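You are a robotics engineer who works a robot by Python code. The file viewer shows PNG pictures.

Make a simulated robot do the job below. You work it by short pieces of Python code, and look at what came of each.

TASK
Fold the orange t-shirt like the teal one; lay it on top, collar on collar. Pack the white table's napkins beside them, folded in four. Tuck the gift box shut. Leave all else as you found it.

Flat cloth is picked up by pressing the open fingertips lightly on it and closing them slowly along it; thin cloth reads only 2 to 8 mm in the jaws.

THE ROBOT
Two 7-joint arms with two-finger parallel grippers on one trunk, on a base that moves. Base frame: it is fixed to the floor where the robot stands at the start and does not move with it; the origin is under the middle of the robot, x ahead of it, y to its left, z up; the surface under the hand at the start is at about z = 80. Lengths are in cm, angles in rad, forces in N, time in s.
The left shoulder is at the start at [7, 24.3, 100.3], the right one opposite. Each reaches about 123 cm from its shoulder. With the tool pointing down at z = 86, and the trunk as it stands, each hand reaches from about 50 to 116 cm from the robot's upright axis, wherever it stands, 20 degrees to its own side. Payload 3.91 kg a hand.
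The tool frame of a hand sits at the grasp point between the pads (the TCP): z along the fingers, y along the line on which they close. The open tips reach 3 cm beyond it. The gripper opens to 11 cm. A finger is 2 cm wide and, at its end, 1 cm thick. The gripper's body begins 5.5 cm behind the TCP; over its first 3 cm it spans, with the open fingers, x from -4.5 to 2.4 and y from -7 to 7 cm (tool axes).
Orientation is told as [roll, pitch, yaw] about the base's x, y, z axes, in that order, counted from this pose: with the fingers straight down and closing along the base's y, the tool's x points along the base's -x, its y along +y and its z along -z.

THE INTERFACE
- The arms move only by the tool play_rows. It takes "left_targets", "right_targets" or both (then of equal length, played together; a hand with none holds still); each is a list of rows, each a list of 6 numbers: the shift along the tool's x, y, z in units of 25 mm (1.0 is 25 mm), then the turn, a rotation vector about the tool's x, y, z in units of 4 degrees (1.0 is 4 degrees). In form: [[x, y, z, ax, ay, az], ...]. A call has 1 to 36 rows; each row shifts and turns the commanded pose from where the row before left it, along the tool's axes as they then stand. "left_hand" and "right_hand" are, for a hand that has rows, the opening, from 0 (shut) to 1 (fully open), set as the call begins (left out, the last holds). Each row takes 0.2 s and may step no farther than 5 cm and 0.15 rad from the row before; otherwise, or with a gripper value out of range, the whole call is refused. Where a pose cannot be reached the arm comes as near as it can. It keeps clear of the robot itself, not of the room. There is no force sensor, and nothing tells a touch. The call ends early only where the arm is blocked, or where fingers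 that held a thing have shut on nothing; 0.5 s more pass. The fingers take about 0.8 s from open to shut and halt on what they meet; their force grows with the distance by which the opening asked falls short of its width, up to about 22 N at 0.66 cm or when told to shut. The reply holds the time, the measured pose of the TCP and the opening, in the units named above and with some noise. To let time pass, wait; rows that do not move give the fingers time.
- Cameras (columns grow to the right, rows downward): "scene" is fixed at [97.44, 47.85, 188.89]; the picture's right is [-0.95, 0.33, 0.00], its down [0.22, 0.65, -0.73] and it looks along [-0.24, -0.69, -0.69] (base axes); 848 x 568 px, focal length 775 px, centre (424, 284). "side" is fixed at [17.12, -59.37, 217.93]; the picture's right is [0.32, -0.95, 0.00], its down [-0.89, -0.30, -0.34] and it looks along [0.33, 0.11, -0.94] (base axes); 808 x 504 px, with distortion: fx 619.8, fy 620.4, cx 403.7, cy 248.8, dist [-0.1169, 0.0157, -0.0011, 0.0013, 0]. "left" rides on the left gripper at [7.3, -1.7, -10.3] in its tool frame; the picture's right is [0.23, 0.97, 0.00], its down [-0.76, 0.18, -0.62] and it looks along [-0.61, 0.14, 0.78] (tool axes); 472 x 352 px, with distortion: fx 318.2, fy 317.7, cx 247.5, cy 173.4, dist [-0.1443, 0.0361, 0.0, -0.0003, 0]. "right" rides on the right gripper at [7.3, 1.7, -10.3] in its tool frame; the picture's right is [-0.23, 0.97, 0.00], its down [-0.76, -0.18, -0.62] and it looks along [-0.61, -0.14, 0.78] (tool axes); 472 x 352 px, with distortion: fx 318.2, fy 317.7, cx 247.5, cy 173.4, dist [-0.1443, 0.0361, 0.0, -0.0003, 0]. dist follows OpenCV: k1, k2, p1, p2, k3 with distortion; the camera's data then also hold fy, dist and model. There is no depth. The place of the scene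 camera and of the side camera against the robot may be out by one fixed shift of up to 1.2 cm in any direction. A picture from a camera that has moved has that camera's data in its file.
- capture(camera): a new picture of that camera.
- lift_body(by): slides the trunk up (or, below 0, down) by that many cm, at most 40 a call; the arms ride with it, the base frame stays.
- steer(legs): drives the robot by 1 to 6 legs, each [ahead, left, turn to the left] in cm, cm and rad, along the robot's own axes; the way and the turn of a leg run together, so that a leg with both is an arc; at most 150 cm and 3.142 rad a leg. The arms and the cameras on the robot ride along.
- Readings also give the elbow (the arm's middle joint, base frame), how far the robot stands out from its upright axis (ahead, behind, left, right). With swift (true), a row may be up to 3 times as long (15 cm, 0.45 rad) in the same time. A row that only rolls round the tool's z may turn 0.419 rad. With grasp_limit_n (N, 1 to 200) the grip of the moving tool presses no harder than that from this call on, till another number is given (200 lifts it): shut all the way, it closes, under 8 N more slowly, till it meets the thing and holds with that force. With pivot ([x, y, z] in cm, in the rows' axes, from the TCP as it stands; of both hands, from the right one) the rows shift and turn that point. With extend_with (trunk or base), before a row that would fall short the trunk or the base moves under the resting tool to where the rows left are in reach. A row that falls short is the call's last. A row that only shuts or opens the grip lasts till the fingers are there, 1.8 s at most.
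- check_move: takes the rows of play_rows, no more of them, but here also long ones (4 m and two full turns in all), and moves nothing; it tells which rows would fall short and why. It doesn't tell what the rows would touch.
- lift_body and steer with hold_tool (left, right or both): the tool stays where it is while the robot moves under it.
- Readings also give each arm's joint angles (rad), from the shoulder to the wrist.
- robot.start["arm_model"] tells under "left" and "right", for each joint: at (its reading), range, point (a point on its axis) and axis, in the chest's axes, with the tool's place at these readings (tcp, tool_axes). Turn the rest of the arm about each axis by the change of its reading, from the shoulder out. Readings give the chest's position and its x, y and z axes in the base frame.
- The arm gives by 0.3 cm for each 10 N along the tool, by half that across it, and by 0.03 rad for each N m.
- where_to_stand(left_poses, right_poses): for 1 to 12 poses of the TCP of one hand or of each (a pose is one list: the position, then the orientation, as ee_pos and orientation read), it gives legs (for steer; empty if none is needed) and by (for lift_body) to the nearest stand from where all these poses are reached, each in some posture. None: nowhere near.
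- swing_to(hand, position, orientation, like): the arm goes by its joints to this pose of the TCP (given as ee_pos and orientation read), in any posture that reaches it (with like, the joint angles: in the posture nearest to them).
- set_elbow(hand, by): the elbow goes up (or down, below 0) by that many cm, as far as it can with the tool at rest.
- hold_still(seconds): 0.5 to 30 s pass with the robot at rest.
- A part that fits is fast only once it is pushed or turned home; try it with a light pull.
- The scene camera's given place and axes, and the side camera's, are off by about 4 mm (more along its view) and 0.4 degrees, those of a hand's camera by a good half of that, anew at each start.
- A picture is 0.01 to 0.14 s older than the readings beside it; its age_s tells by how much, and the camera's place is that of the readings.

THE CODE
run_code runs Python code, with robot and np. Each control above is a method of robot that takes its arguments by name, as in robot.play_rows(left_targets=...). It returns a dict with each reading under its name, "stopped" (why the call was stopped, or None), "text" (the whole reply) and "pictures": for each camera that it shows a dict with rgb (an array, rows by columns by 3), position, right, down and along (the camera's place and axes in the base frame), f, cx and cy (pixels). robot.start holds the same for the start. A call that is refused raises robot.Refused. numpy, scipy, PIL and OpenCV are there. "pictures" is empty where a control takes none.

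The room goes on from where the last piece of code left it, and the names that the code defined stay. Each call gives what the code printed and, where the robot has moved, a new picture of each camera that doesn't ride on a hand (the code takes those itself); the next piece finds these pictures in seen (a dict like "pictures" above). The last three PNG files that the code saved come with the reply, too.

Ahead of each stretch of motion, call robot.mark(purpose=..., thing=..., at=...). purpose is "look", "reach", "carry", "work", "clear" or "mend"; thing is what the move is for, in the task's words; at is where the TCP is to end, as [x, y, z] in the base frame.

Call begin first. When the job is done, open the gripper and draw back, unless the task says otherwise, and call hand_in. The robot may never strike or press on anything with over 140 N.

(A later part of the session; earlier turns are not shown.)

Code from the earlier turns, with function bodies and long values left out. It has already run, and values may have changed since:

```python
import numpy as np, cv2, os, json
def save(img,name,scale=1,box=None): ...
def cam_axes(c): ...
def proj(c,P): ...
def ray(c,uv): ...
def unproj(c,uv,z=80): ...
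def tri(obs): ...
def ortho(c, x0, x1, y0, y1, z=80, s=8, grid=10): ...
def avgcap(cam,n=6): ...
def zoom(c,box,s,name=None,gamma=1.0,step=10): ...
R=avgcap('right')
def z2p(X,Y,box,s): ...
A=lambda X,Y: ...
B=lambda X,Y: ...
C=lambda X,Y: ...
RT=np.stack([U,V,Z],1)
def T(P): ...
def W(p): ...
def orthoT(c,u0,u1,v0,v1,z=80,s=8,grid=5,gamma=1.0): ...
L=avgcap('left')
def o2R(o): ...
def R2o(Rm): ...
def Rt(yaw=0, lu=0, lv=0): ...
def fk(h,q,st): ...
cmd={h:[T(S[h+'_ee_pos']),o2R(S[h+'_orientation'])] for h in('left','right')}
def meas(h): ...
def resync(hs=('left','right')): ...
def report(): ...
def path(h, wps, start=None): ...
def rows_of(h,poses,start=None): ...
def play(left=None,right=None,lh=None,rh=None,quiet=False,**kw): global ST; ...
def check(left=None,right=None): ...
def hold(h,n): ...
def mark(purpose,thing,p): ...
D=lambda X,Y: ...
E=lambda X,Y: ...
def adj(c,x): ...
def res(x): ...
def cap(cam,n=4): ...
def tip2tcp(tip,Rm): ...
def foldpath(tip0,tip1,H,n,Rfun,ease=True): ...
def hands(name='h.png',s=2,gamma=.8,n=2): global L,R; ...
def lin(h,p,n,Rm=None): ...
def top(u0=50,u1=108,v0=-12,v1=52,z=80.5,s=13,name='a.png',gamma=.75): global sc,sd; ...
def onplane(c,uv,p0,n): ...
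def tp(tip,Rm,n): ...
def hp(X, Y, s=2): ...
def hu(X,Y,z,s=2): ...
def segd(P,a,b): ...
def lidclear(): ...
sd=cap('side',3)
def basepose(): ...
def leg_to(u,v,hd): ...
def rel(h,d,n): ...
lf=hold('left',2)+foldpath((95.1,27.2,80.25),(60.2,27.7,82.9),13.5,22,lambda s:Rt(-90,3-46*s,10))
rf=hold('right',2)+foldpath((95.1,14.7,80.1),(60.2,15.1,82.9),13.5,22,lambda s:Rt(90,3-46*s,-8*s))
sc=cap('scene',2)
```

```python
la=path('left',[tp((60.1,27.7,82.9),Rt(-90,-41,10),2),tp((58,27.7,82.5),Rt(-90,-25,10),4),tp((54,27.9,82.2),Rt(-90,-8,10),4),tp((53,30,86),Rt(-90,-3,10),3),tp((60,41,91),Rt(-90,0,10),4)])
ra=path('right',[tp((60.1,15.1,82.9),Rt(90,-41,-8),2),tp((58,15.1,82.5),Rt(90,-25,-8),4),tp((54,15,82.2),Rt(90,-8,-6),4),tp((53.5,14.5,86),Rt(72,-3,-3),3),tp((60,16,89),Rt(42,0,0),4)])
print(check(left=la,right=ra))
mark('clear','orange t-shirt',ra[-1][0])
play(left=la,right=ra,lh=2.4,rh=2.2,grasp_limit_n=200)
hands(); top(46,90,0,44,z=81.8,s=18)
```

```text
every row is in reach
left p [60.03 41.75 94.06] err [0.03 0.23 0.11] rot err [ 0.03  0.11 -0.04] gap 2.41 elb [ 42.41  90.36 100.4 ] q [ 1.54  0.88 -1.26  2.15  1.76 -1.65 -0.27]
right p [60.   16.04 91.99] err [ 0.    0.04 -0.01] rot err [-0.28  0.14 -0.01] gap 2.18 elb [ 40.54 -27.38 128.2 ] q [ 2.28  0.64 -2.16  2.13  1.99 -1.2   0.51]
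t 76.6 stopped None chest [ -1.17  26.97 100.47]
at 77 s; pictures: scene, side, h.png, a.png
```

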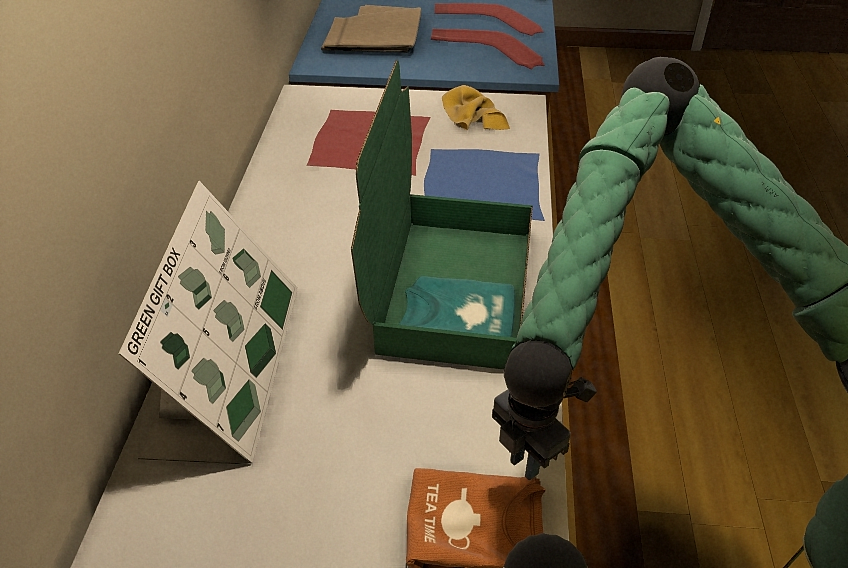

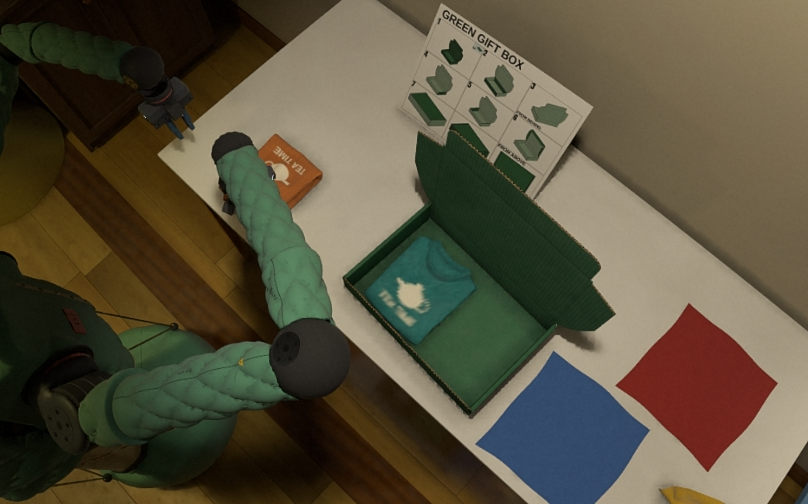

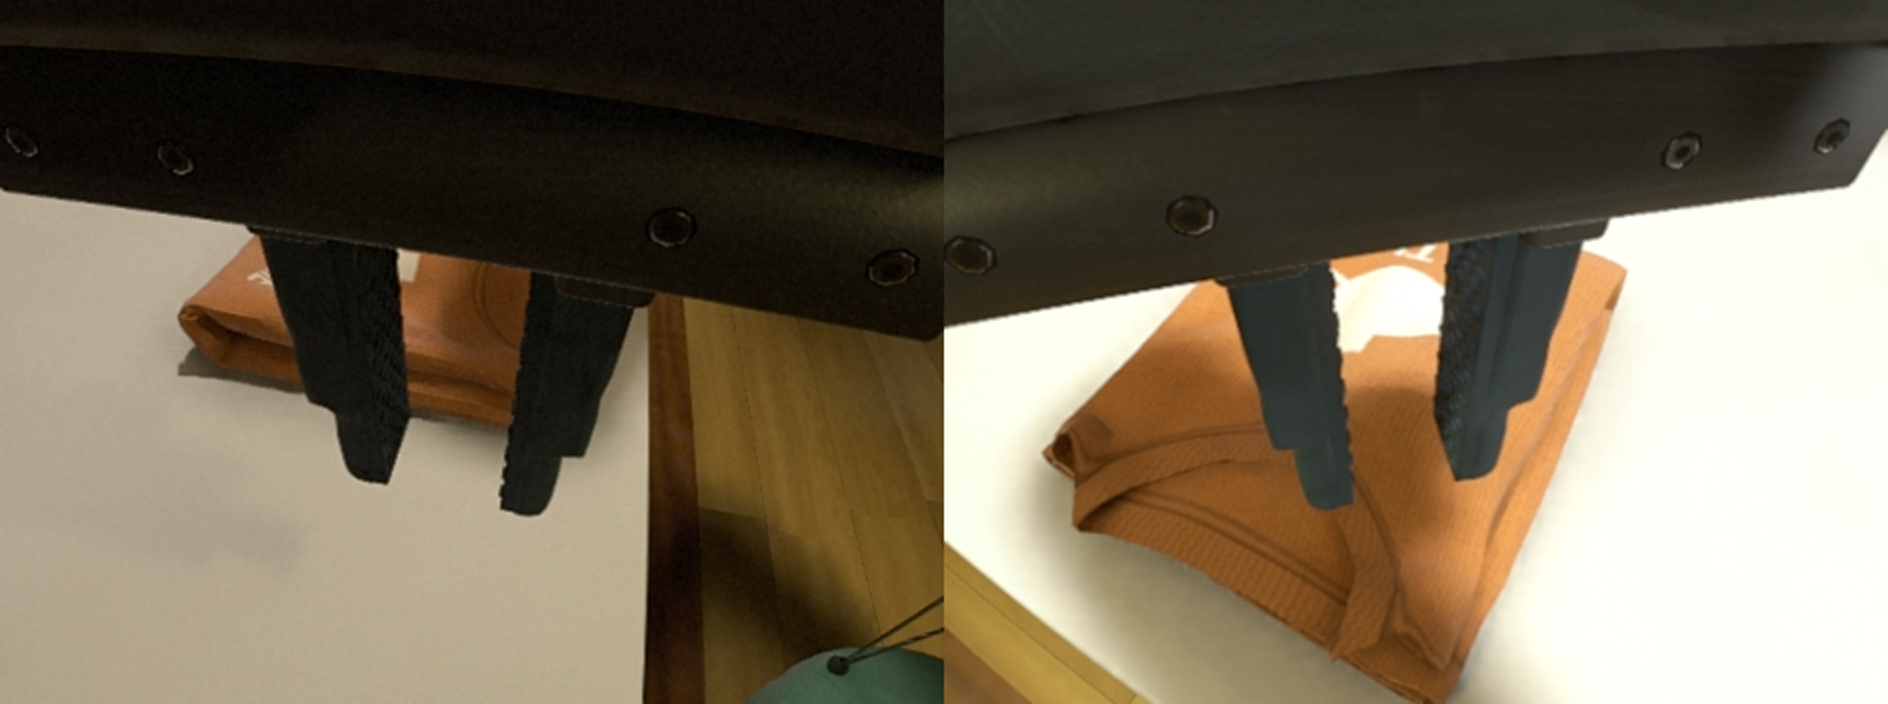

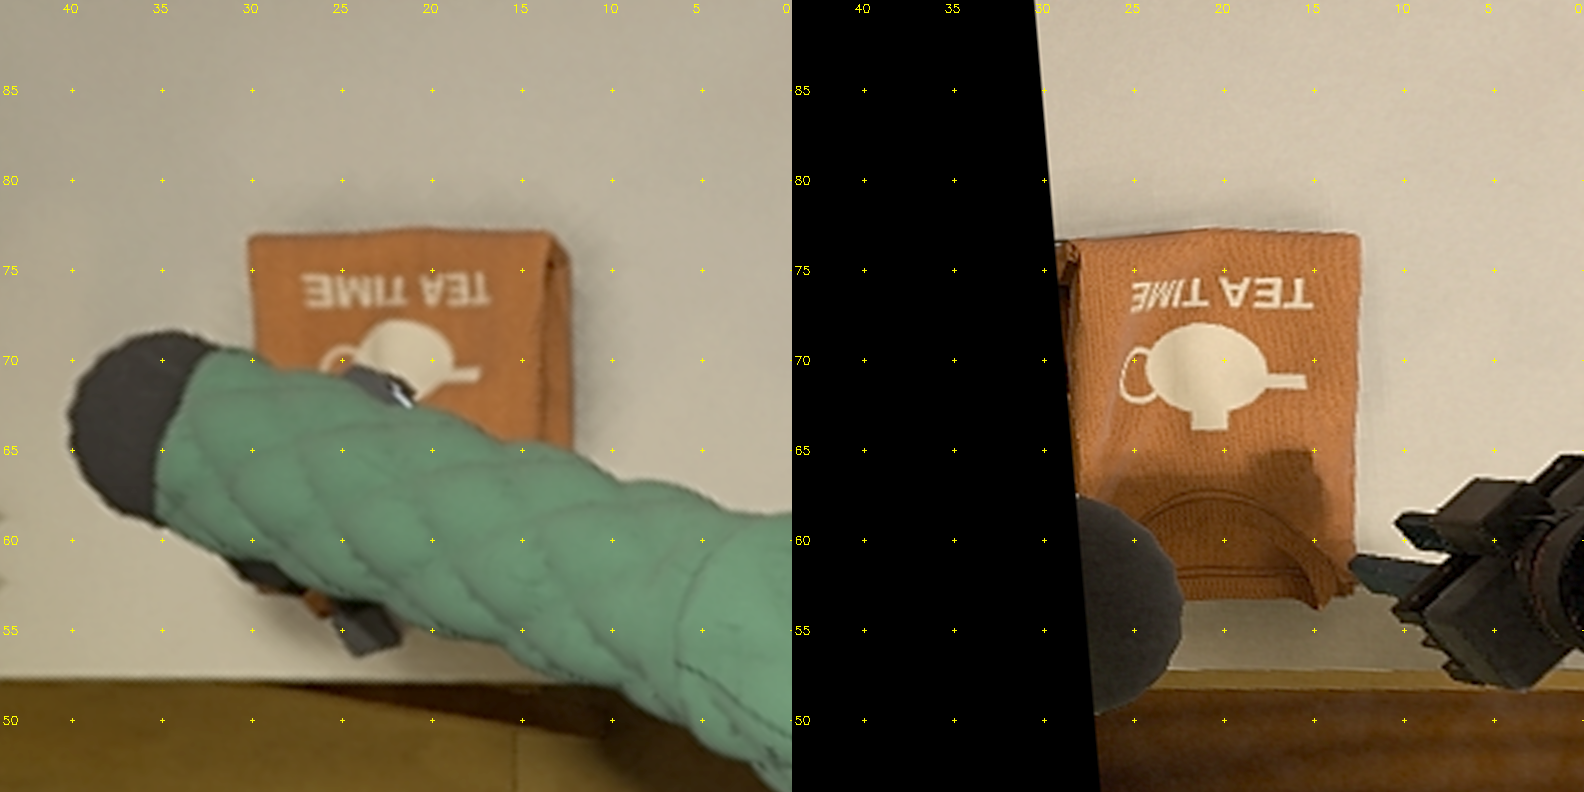

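```python
mark('reach','orange t-shirt',(66.8,21.1,84))
play(right=path('right',[tp((66,20.5,86),Rt(6),5),tp((66.8,21.1,82.5),Rt(0),3),tp((66.8,21.1,81.3),Rt(0),2),tp((66.8,21.1,80.95),Rt(0),2)]),rh=10.8)
hands()
tw=[(cmd['right'][0]+np.array([1.2,0,0])*(i/30),Rt(6*i)) for i in range(1,31)]
print(check(right=tw))
```

```text
left p [60.06 41.82 94.02] err [0.06 0.3  0.07] rot err [ 0.03  0.11 -0.04] gap 2.41 elb [ 42.41  90.36 100.4 ] q [ 1.54  0.88 -1.26  2.15  1.75 -1.66 -0.27]
right p [66.83 21.15 84.04] err [0.03 0.05 0.09] rot err [-0.52 -0.    0.11] gap 10.82 elb [ 47.25 -19.58 126.  ] q [ 2.16  0.48 -2.22  1.97  1.95 -1.08  1.22]
t 79.4 stopped None chest [ -1.13  27.06 100.43]
every row is in reach
at 79 s; pictures: scene, side, h.png
```

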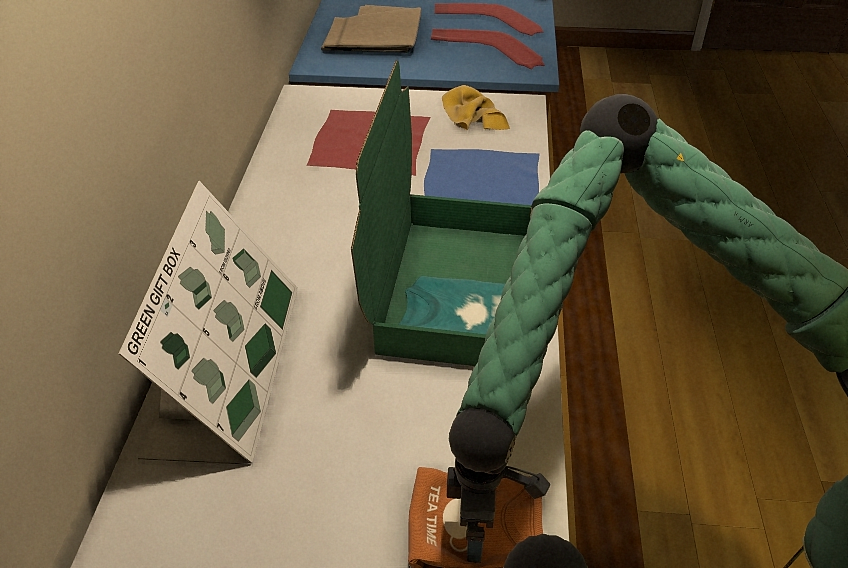

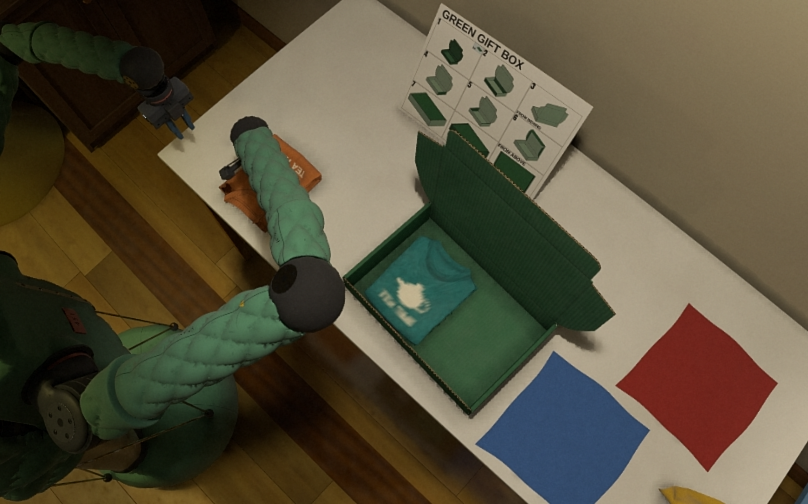

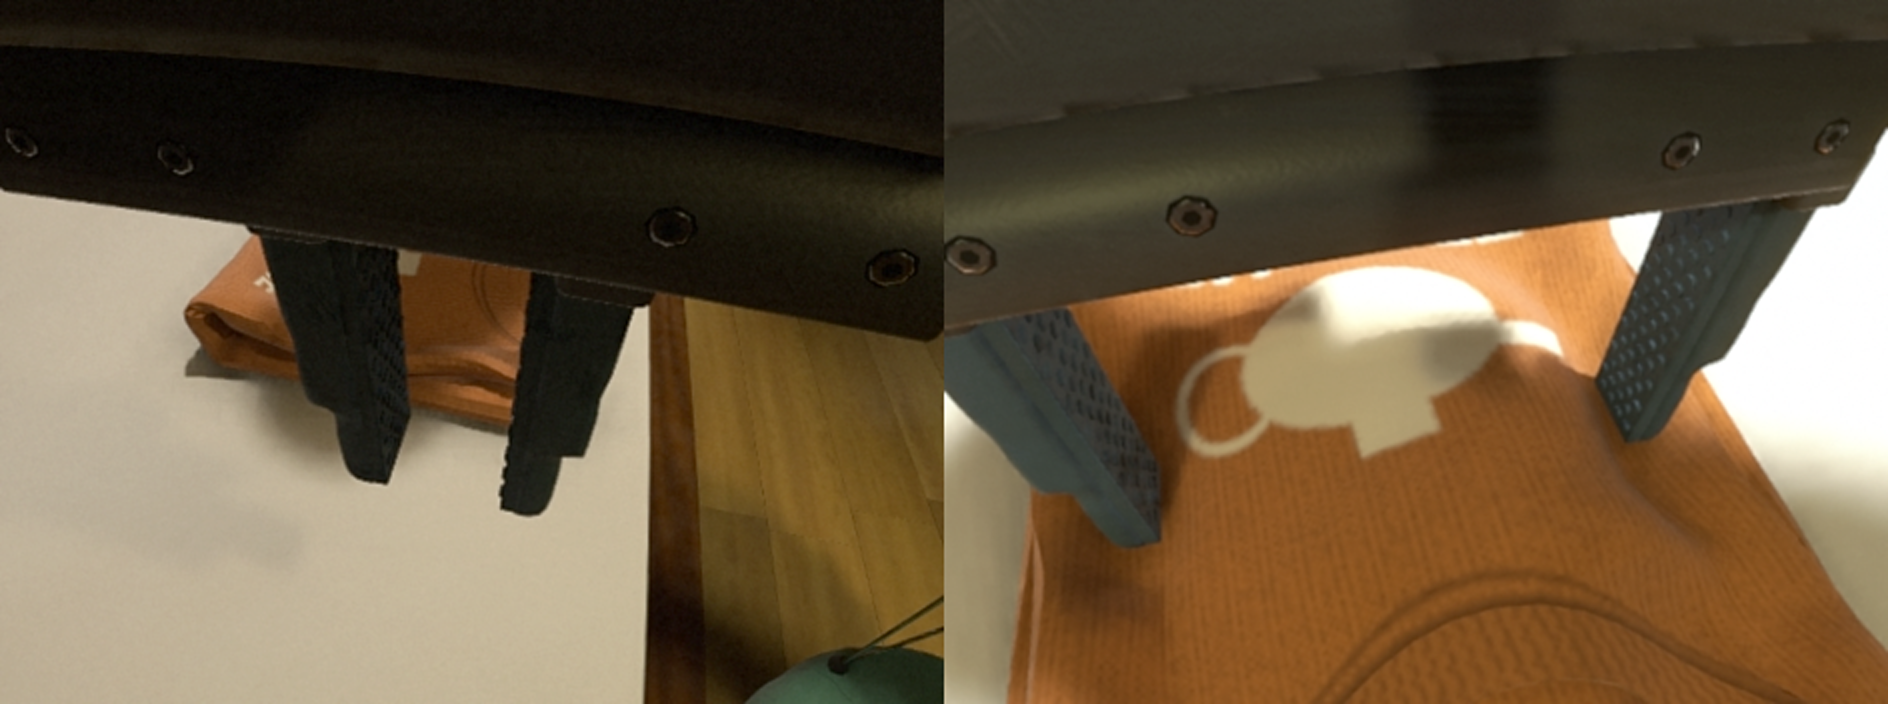

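```python
mark('work','orange t-shirt',tw[-1][0])
play(right=tw[:8])
hands(); top(46,90,0,44,z=81.8,s=18)
```

```text
left p [60.05 41.83 94.03] err [0.05 0.31 0.08] rot err [ 0.03  0.11 -0.04] gap 2.41 elb [ 42.41  90.36 100.4 ] q [ 1.54  0.88 -1.26  2.15  1.75 -1.65 -0.27]
right p [67.16 21.17 84.07] err [0.04 0.07 0.12] rot err [-0.37  0.02 -0.11] gap 10.82 elb [ 48.14 -21.59 122.4 ] q [ 2.08  0.52 -2.13  1.96  1.89 -1.17  0.41]
t 81.3 stopped None chest [ -1.13  27.04 100.49]
at 82 s; pictures: scene, side, h.png, a.png
```

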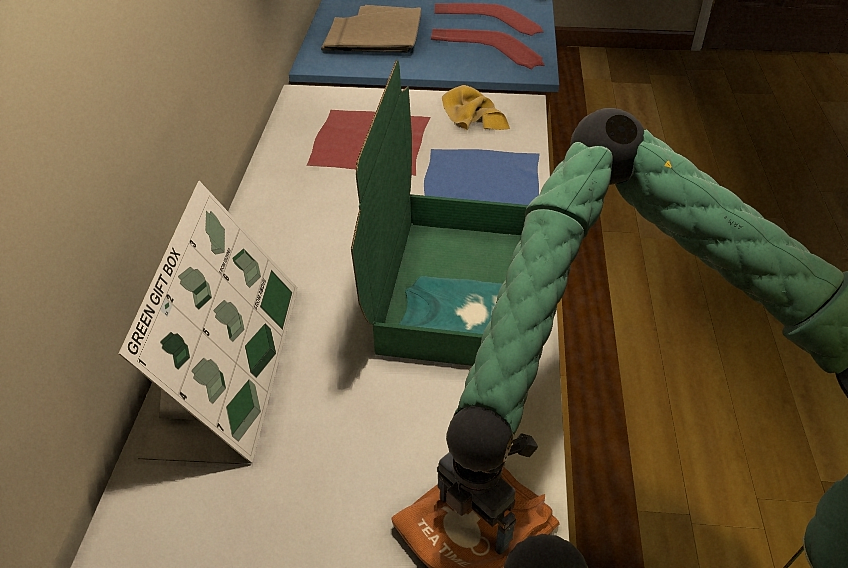

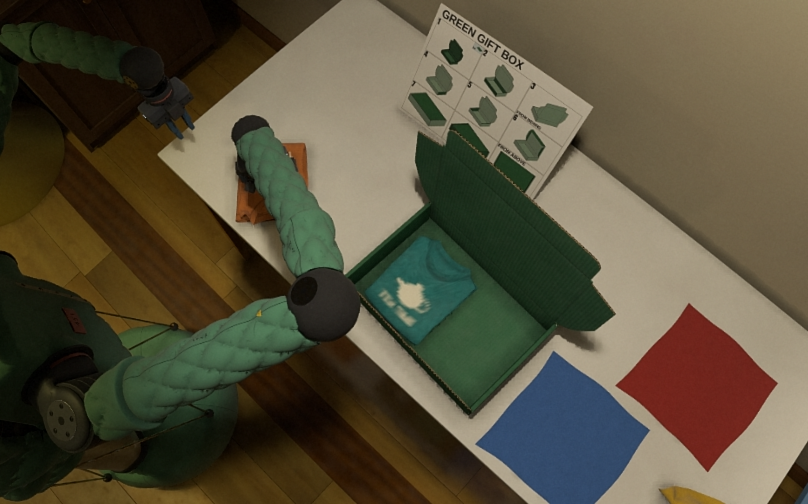

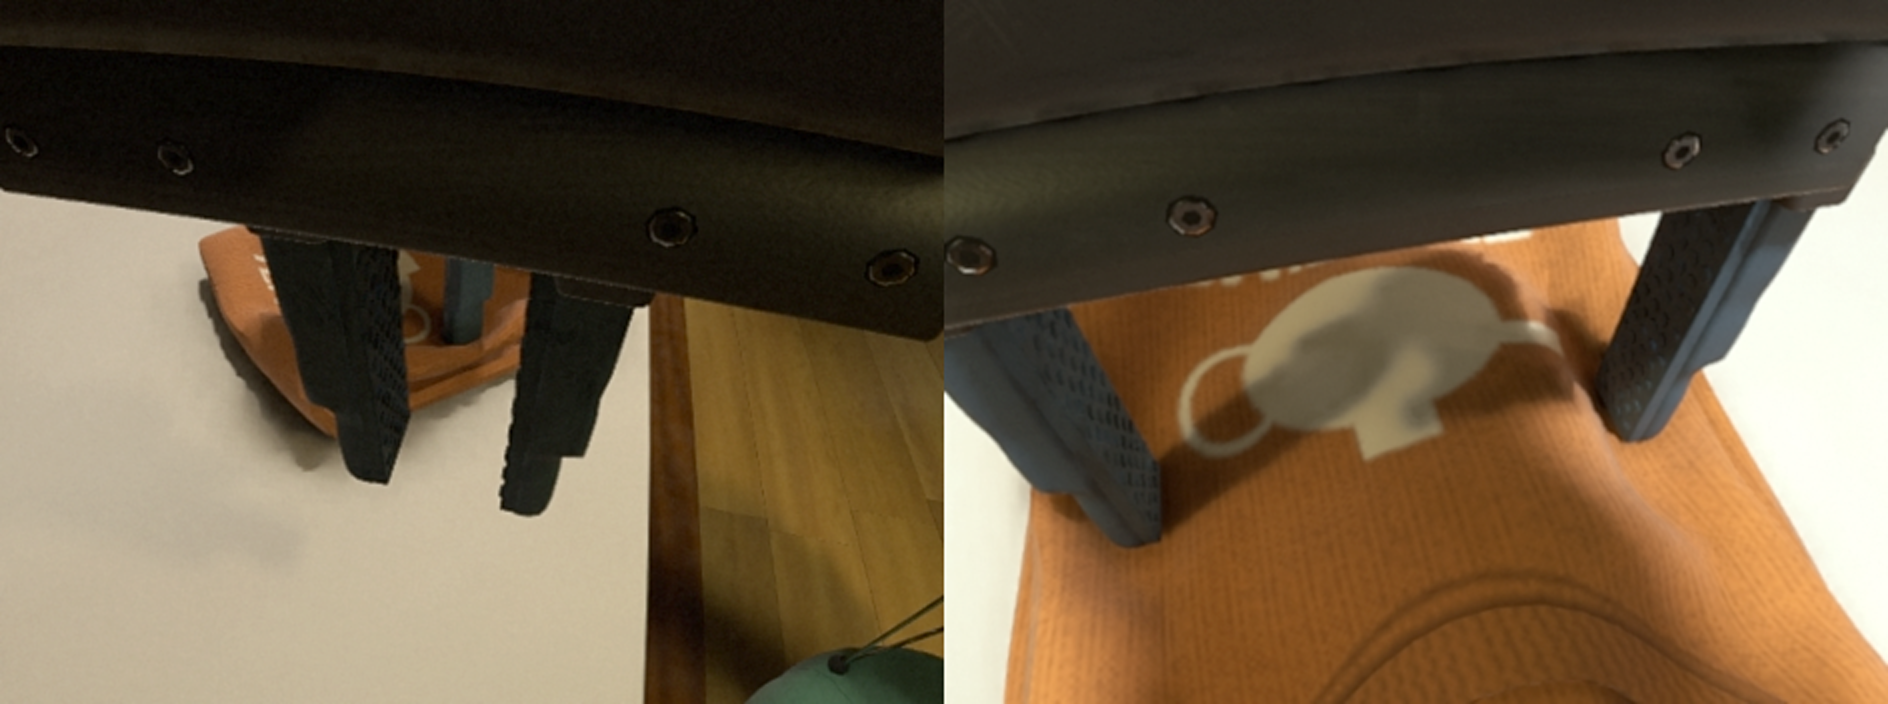

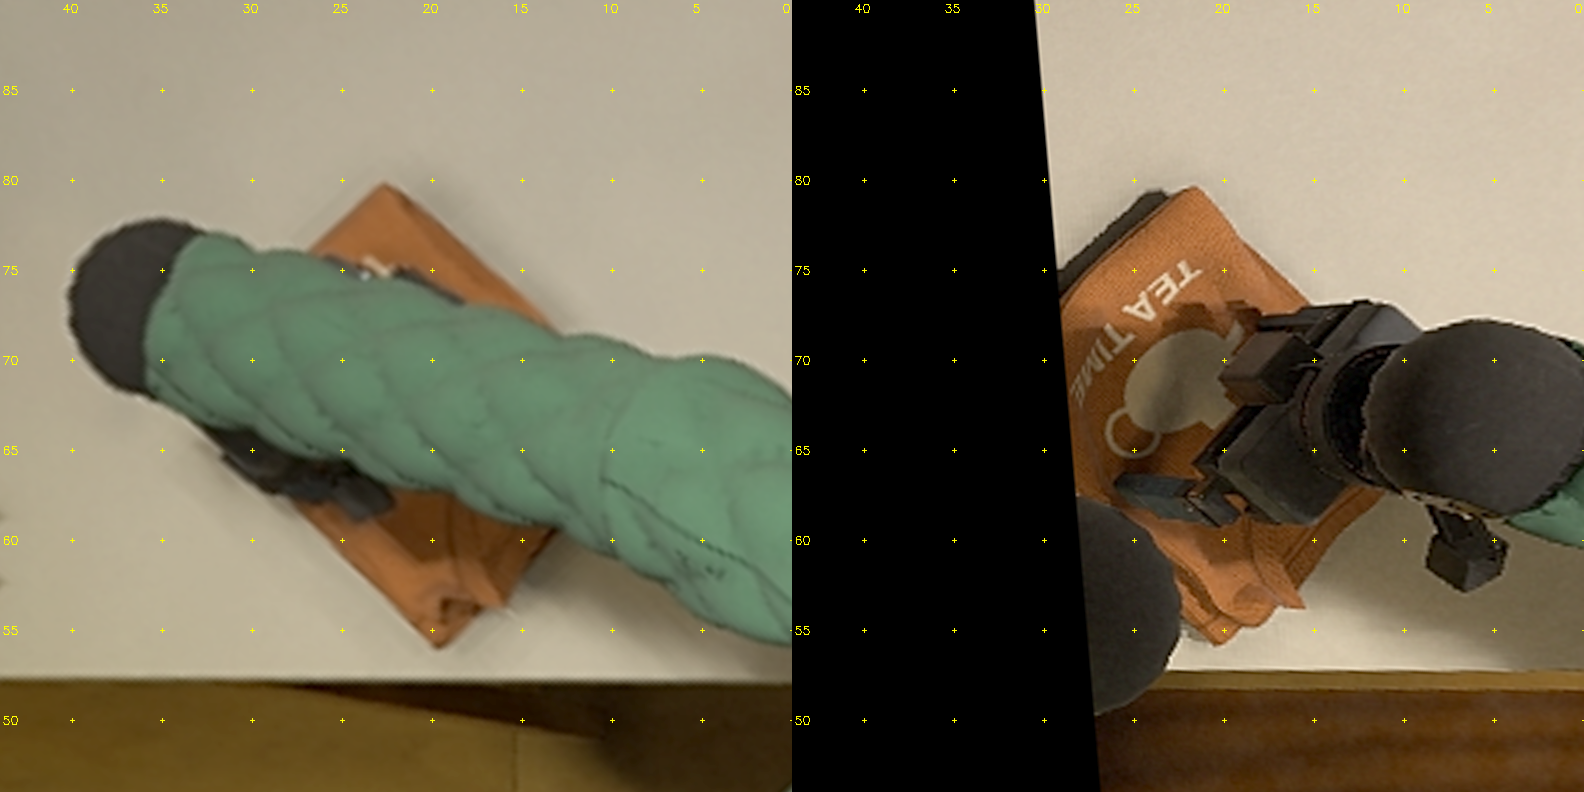

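```python
p0=cmd['right'][0].copy()
tw2=[(p0+(np.array([68,15,p0[2]])-p0)*((i-8)/22),Rt(6*i)) for i in range(9,31)]
mark('work','orange t-shirt',tw2[-1][0])
play(right=tw2,quiet=True)
la=path('left',[tp((66,39,91),Rt(-90,0,10),6),tp((75.5,23,88),Rt(-90,0,10),10)])
ra=path('right',[tp((68,15,85),Rt(180),3),tp((72,10,89),Rt(132,0,-4),7),tp((75.5,8,88),Rt(90,0,-8),6)])
print(check(left=la,right=ra))
mark('reach','orange t-shirt',ra[-1][0])
play(left=la,right=ra[:],lh=5,rh=None)
hands(); top(46,90,-8,36,z=81.8,s=18)
```

```text
every row is in reach
left p [75.49 23.65 90.98] err [-0.01  0.13  0.03] rot err [ 0.09  0.11 -0.04] gap 5.02 elb [55.07 72.02 99.9 ] q [ 1.54  0.46 -1.35  1.71  1.62 -1.62 -0.33]
right p [75.51  7.49 90.94] err [ 0.01 -0.09 -0.03] rot err [-0.32  0.   -0.11] gap 10.82 elb [ 42.07 -32.28 118.9 ] q [ 2.07  0.76 -2.05  1.81  1.97 -1.27 -0.66]
t 91.2 stopped None chest [ -0.99  26.78 100.36]
at 91 s; pictures: scene, side, h.png, a.png
```

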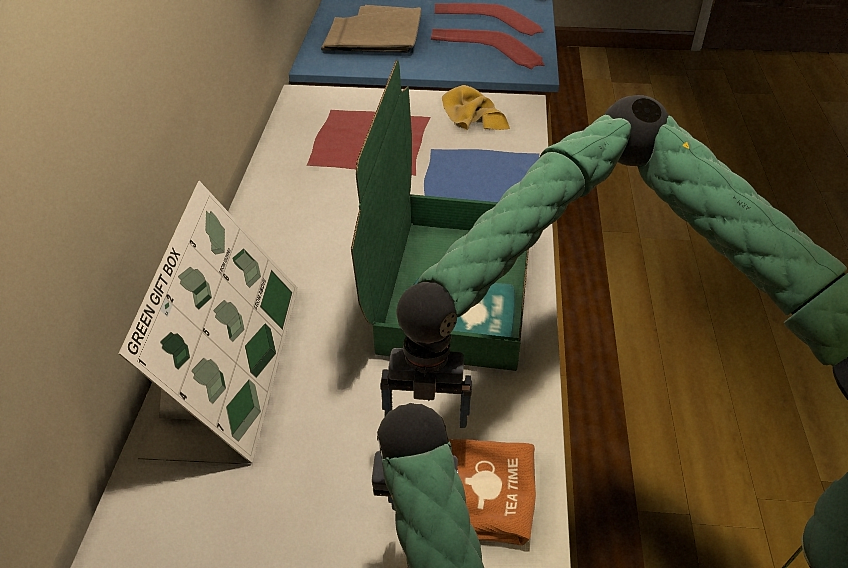

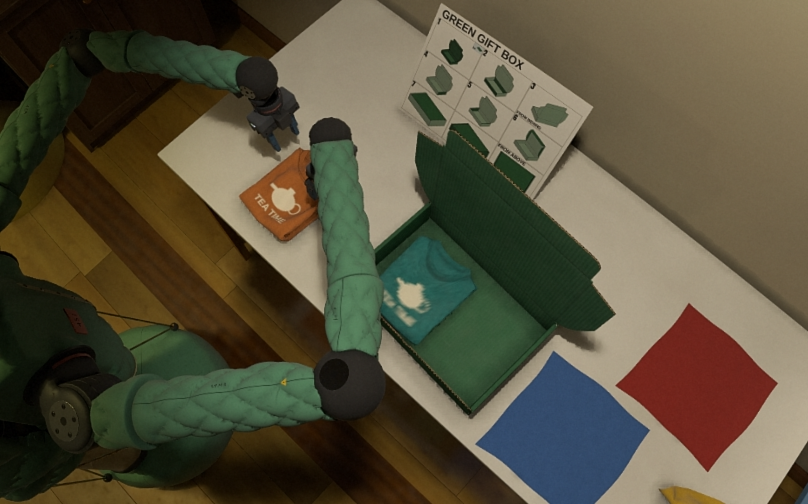

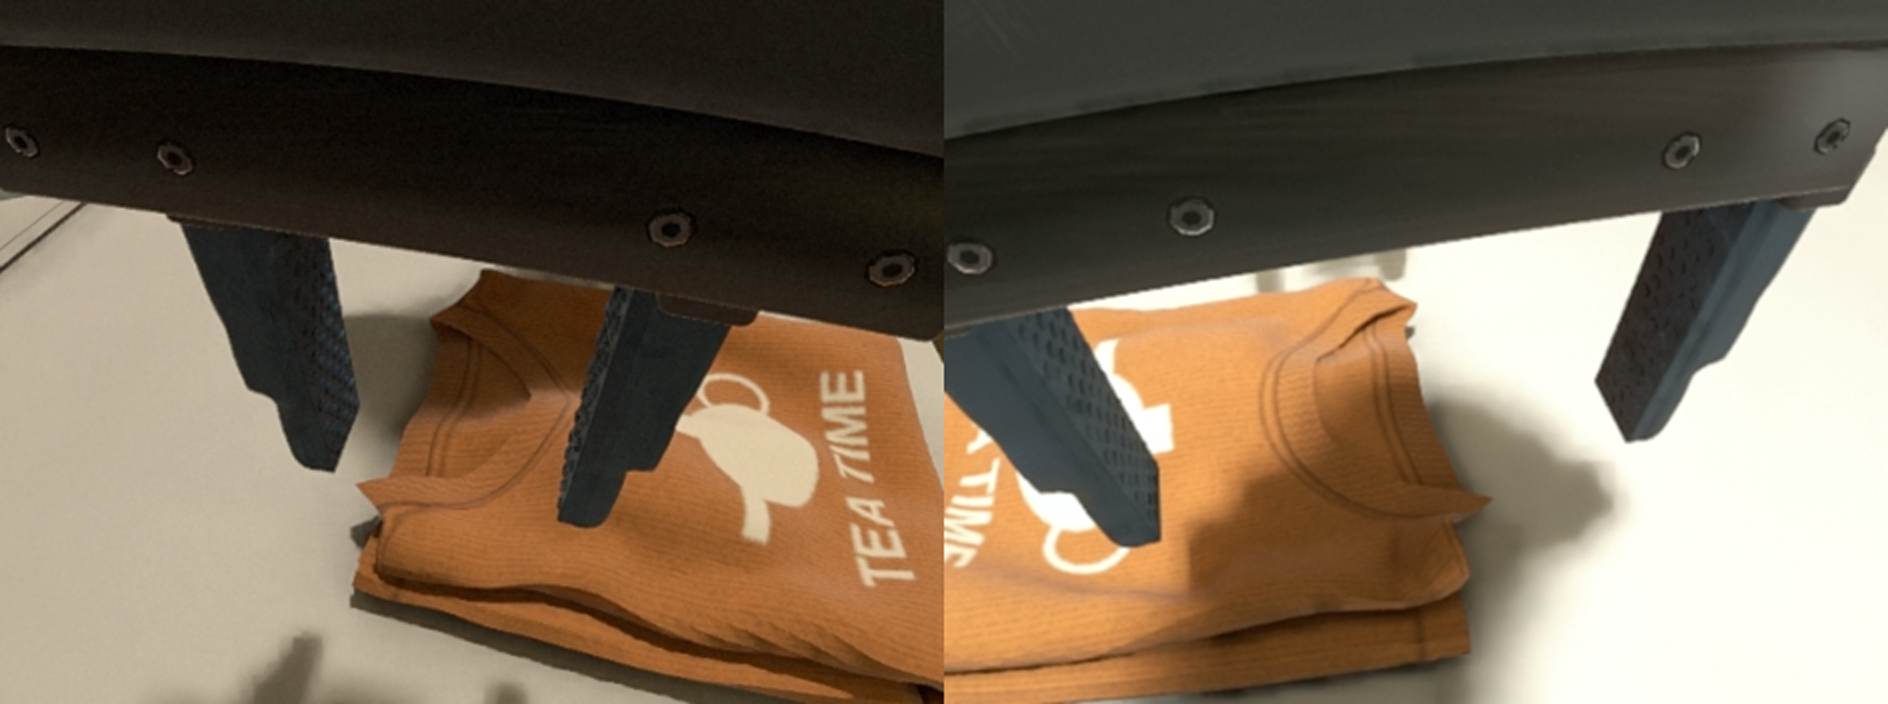

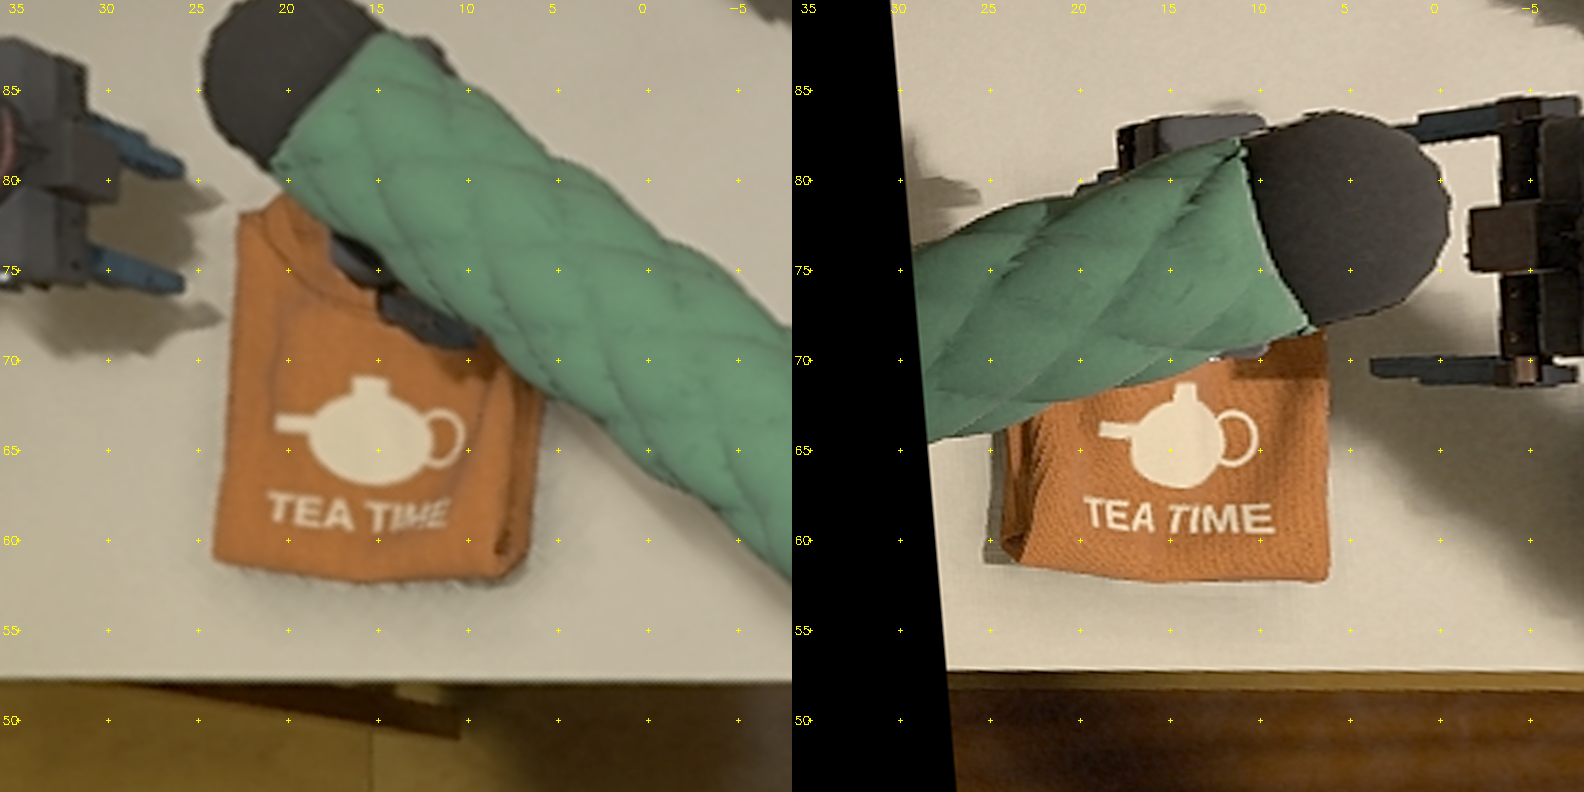

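```python
print('left collar tip',tri([hp(357,484),hp(1417,304)])[0]@RT,'right collar tip',tri([hp(431,320),hp(1492,499)])[0]@RT)
print('left shoulder',tri([hp(377,572),hp(1382,281)])[0]@RT,'right shoulder',tri([hp(484,269),hp(1467,582)])[0]@RT)
print('hem L',hu(355,587,80.4),'hem R',hu(1469,652,80.3))
zoom(sd,(330,110,630,430),4,'b.png',.6); zoom(sc,(340,50,580,390),4,'a.png',.6)
save(np.hstack([orthoT(L,64,84,2,28,z=81.2,s=28,grid=2,gamma=.7),orthoT(R,64,84,2,28,z=81.2,s=28,grid=2,gamma=.9)]),'c.png')
```

```text
left collar tip [79.29 20.27 82.02] right collar tip [79.24 10.05 81.4 ]
left shoulder [78.   23.   81.49] right shoulder [77.33  6.83 82.48]
hem L [78.32 23.21 80.4 ] hem R [77.26  5.55 80.3 ]
at 91 s; pictures: b.png, a.png, c.png
```

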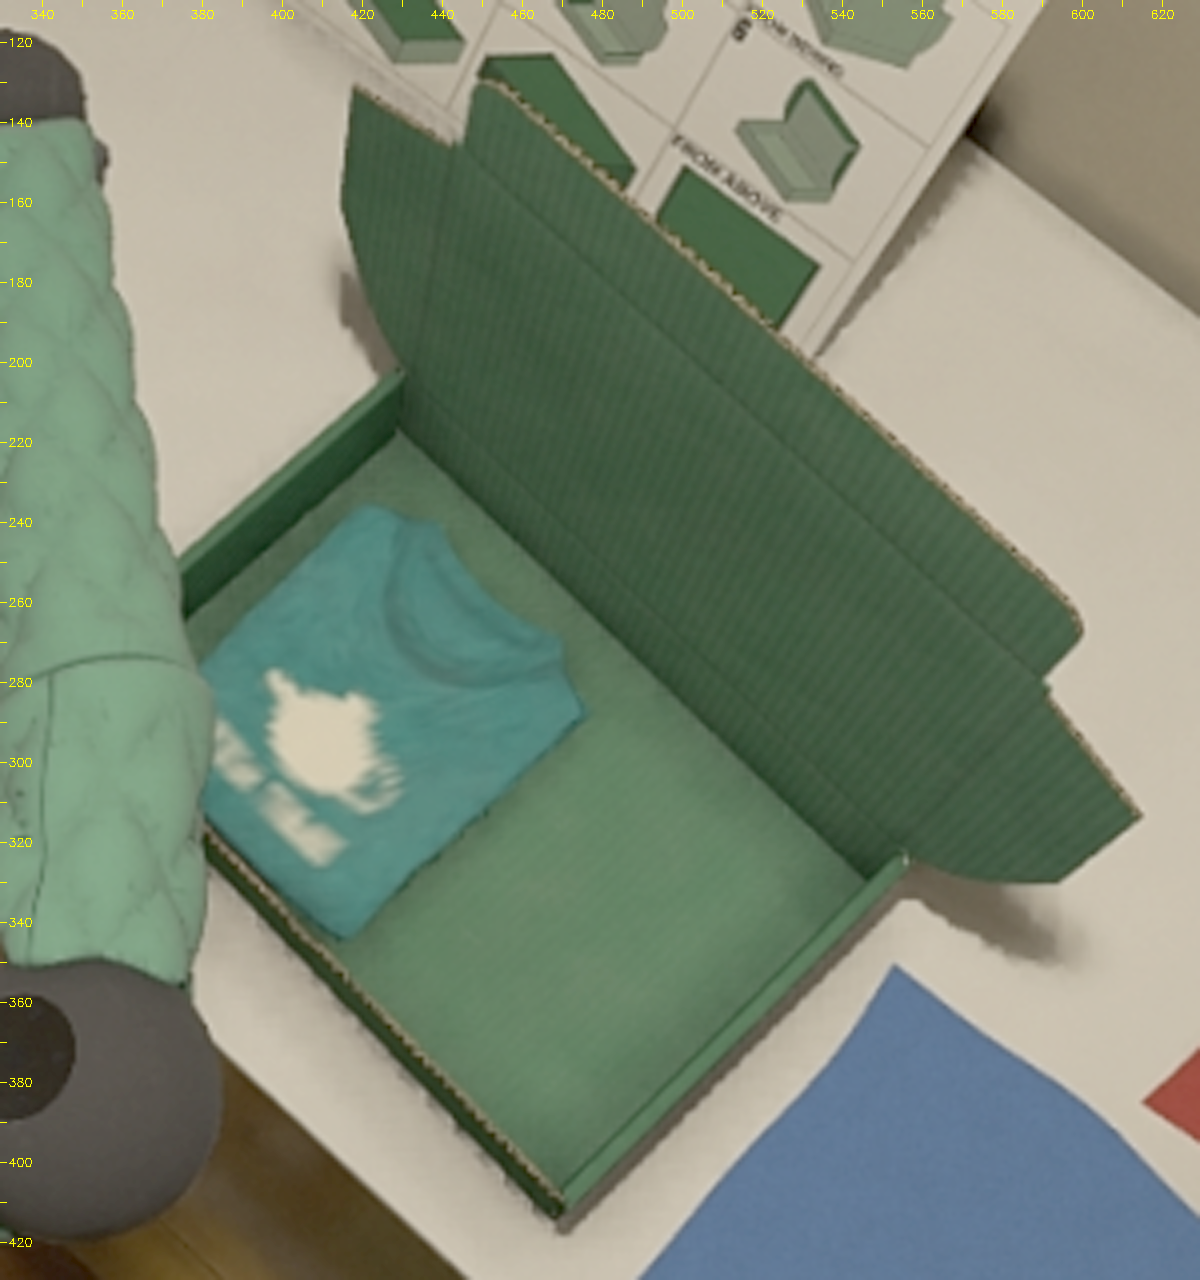

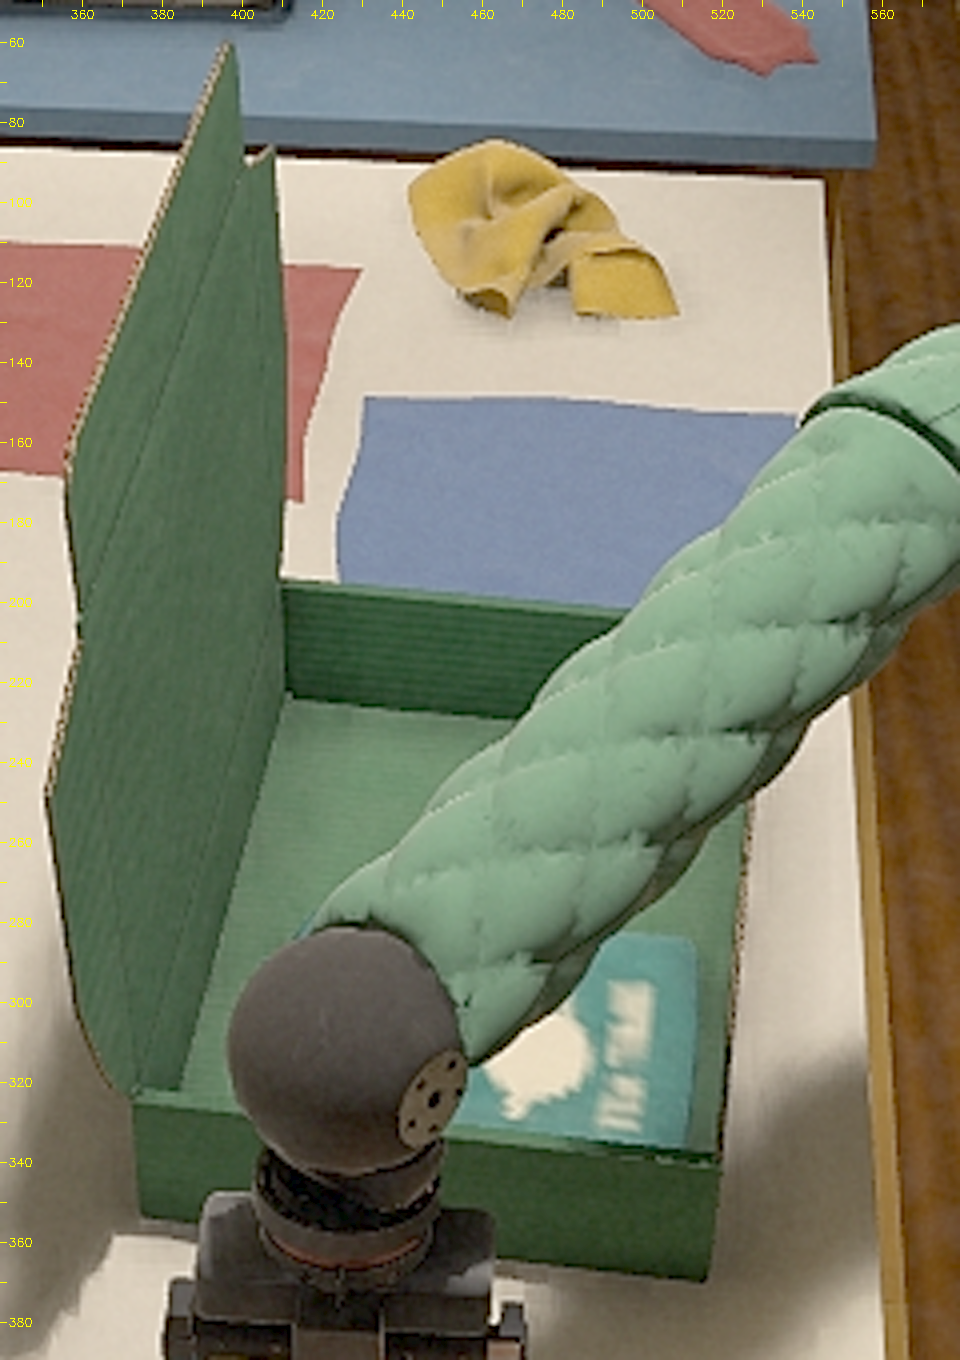

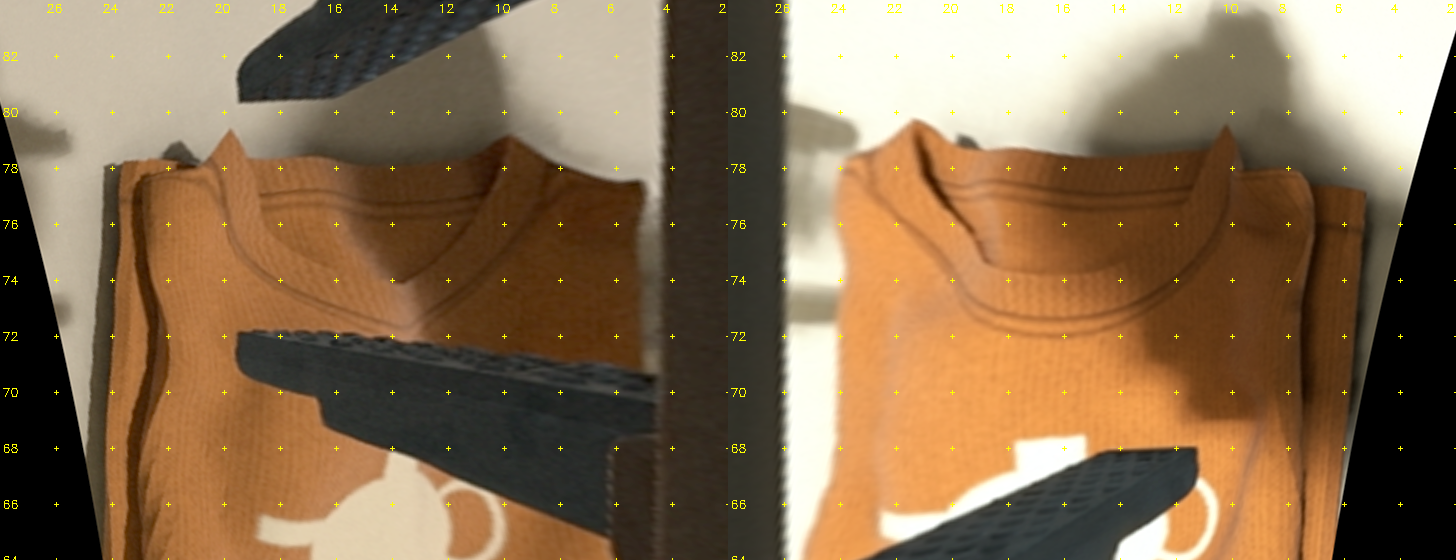

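```python
B2=lambda X,Y: z2p(X,Y,(330,110),4)
for k,(a,b) in {'BL top':(A(135,1092),B2(398,372)),'FR?':(A(283,580),B2(908,858)),'Lwing':(A(47,795),B2(354,87)),'Rwing':(A(272,146),B2(1142,815))}.items():
    P,r=tri([(sc,a),(sd,b)]); print(k,T(P),r)
print('teal',T(unproj(sd,np.array([B2(372,505),B2(437,522),B2(560,637),B2(586,714),B2(343,938)]),81.8)))
def padpose(edge,gap,Rm,ydir):
    # edge: the holding finger's pad edge; ydir: direction from it to the other finger
    y=Rm[:,1]*np.sign(Rm[:,1]@np.array(ydir,float))
    return tip2tcp(np.array(edge,float)+y*gap/2,Rm),Rm
eL=np.array([74.2,21.6,80.72]); eR=np.array([73.5,8.4,80.68])
RLf=lambda a:Rt(-93,a,3); RRf=lambda a:Rt(87,a,-3)
up=np.array([0,0,1.])
la=path('left',[(*padpose(eL+3*up,4.6,RLf(8.5),(1,0,0)),5),(*padpose(eL+.6*up,4.6,RLf(8.5),(1,0,0)),3),(*padpose(eL,4.6,RLf(8.5),(1,0,0)),2)])
ra=path('right',[(*padpose(eR+3*up,4.6,RRf(8.5),(1,0,0)),5),(*padpose(eR+.6*up,4.6,RRf(8.5),(1,0,0)),3),(*padpose(eR,4.6,RRf(8.5),(1,0,0)),2)])
txt=check(left=la,right=ra); print(txt)
if txt.startswith('every'):
    mark('reach','orange t-shirt',ra[-1][0])
    play(left=la,right=ra,lh=4.6,rh=4.6); hands()
```

```text
BL top [ 86.54 -13.    88.3 ] [0.15 0.15]
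FR? [ 83.79 -52.05  88.16] [0.03 0.03]
Lwing [ 88.31  -7.21 110.77] [0.01 0.01]
Rwing [ 84.67 -58.   110.88] [0.03 0.03]
teal [[ 81.32 -15.79  81.8 ]
 [ 83.11 -19.31  81.8 ]
 [ 82.59 -29.23  81.8 ]
 [ 80.09 -33.33  81.8 ]
 [ 61.15 -31.76  81.8 ]]
every row is in reach
left p [76.82 21.78 83.57] err [-0.09  0.15  0.22] rot err [ 0.1  -0.15 -0.12] gap 4.62 elb [56.61 67.57 97.6 ] q [ 1.5   0.38 -1.43  1.57  1.65 -1.69 -0.42]
right p [76.2   8.08 83.5 ] err [-0.01 -0.05  0.2 ] rot err [-0.36  0.08 -0.01] gap 4.55 elb [ 46.03 -28.65 116.8 ] q [ 1.99  0.68 -2.11  1.73  2.   -1.32 -0.64]
t 93.4 stopped None chest [ -1.01  26.78 100.5 ]
at 93 s; pictures: scene, side, h.png
```

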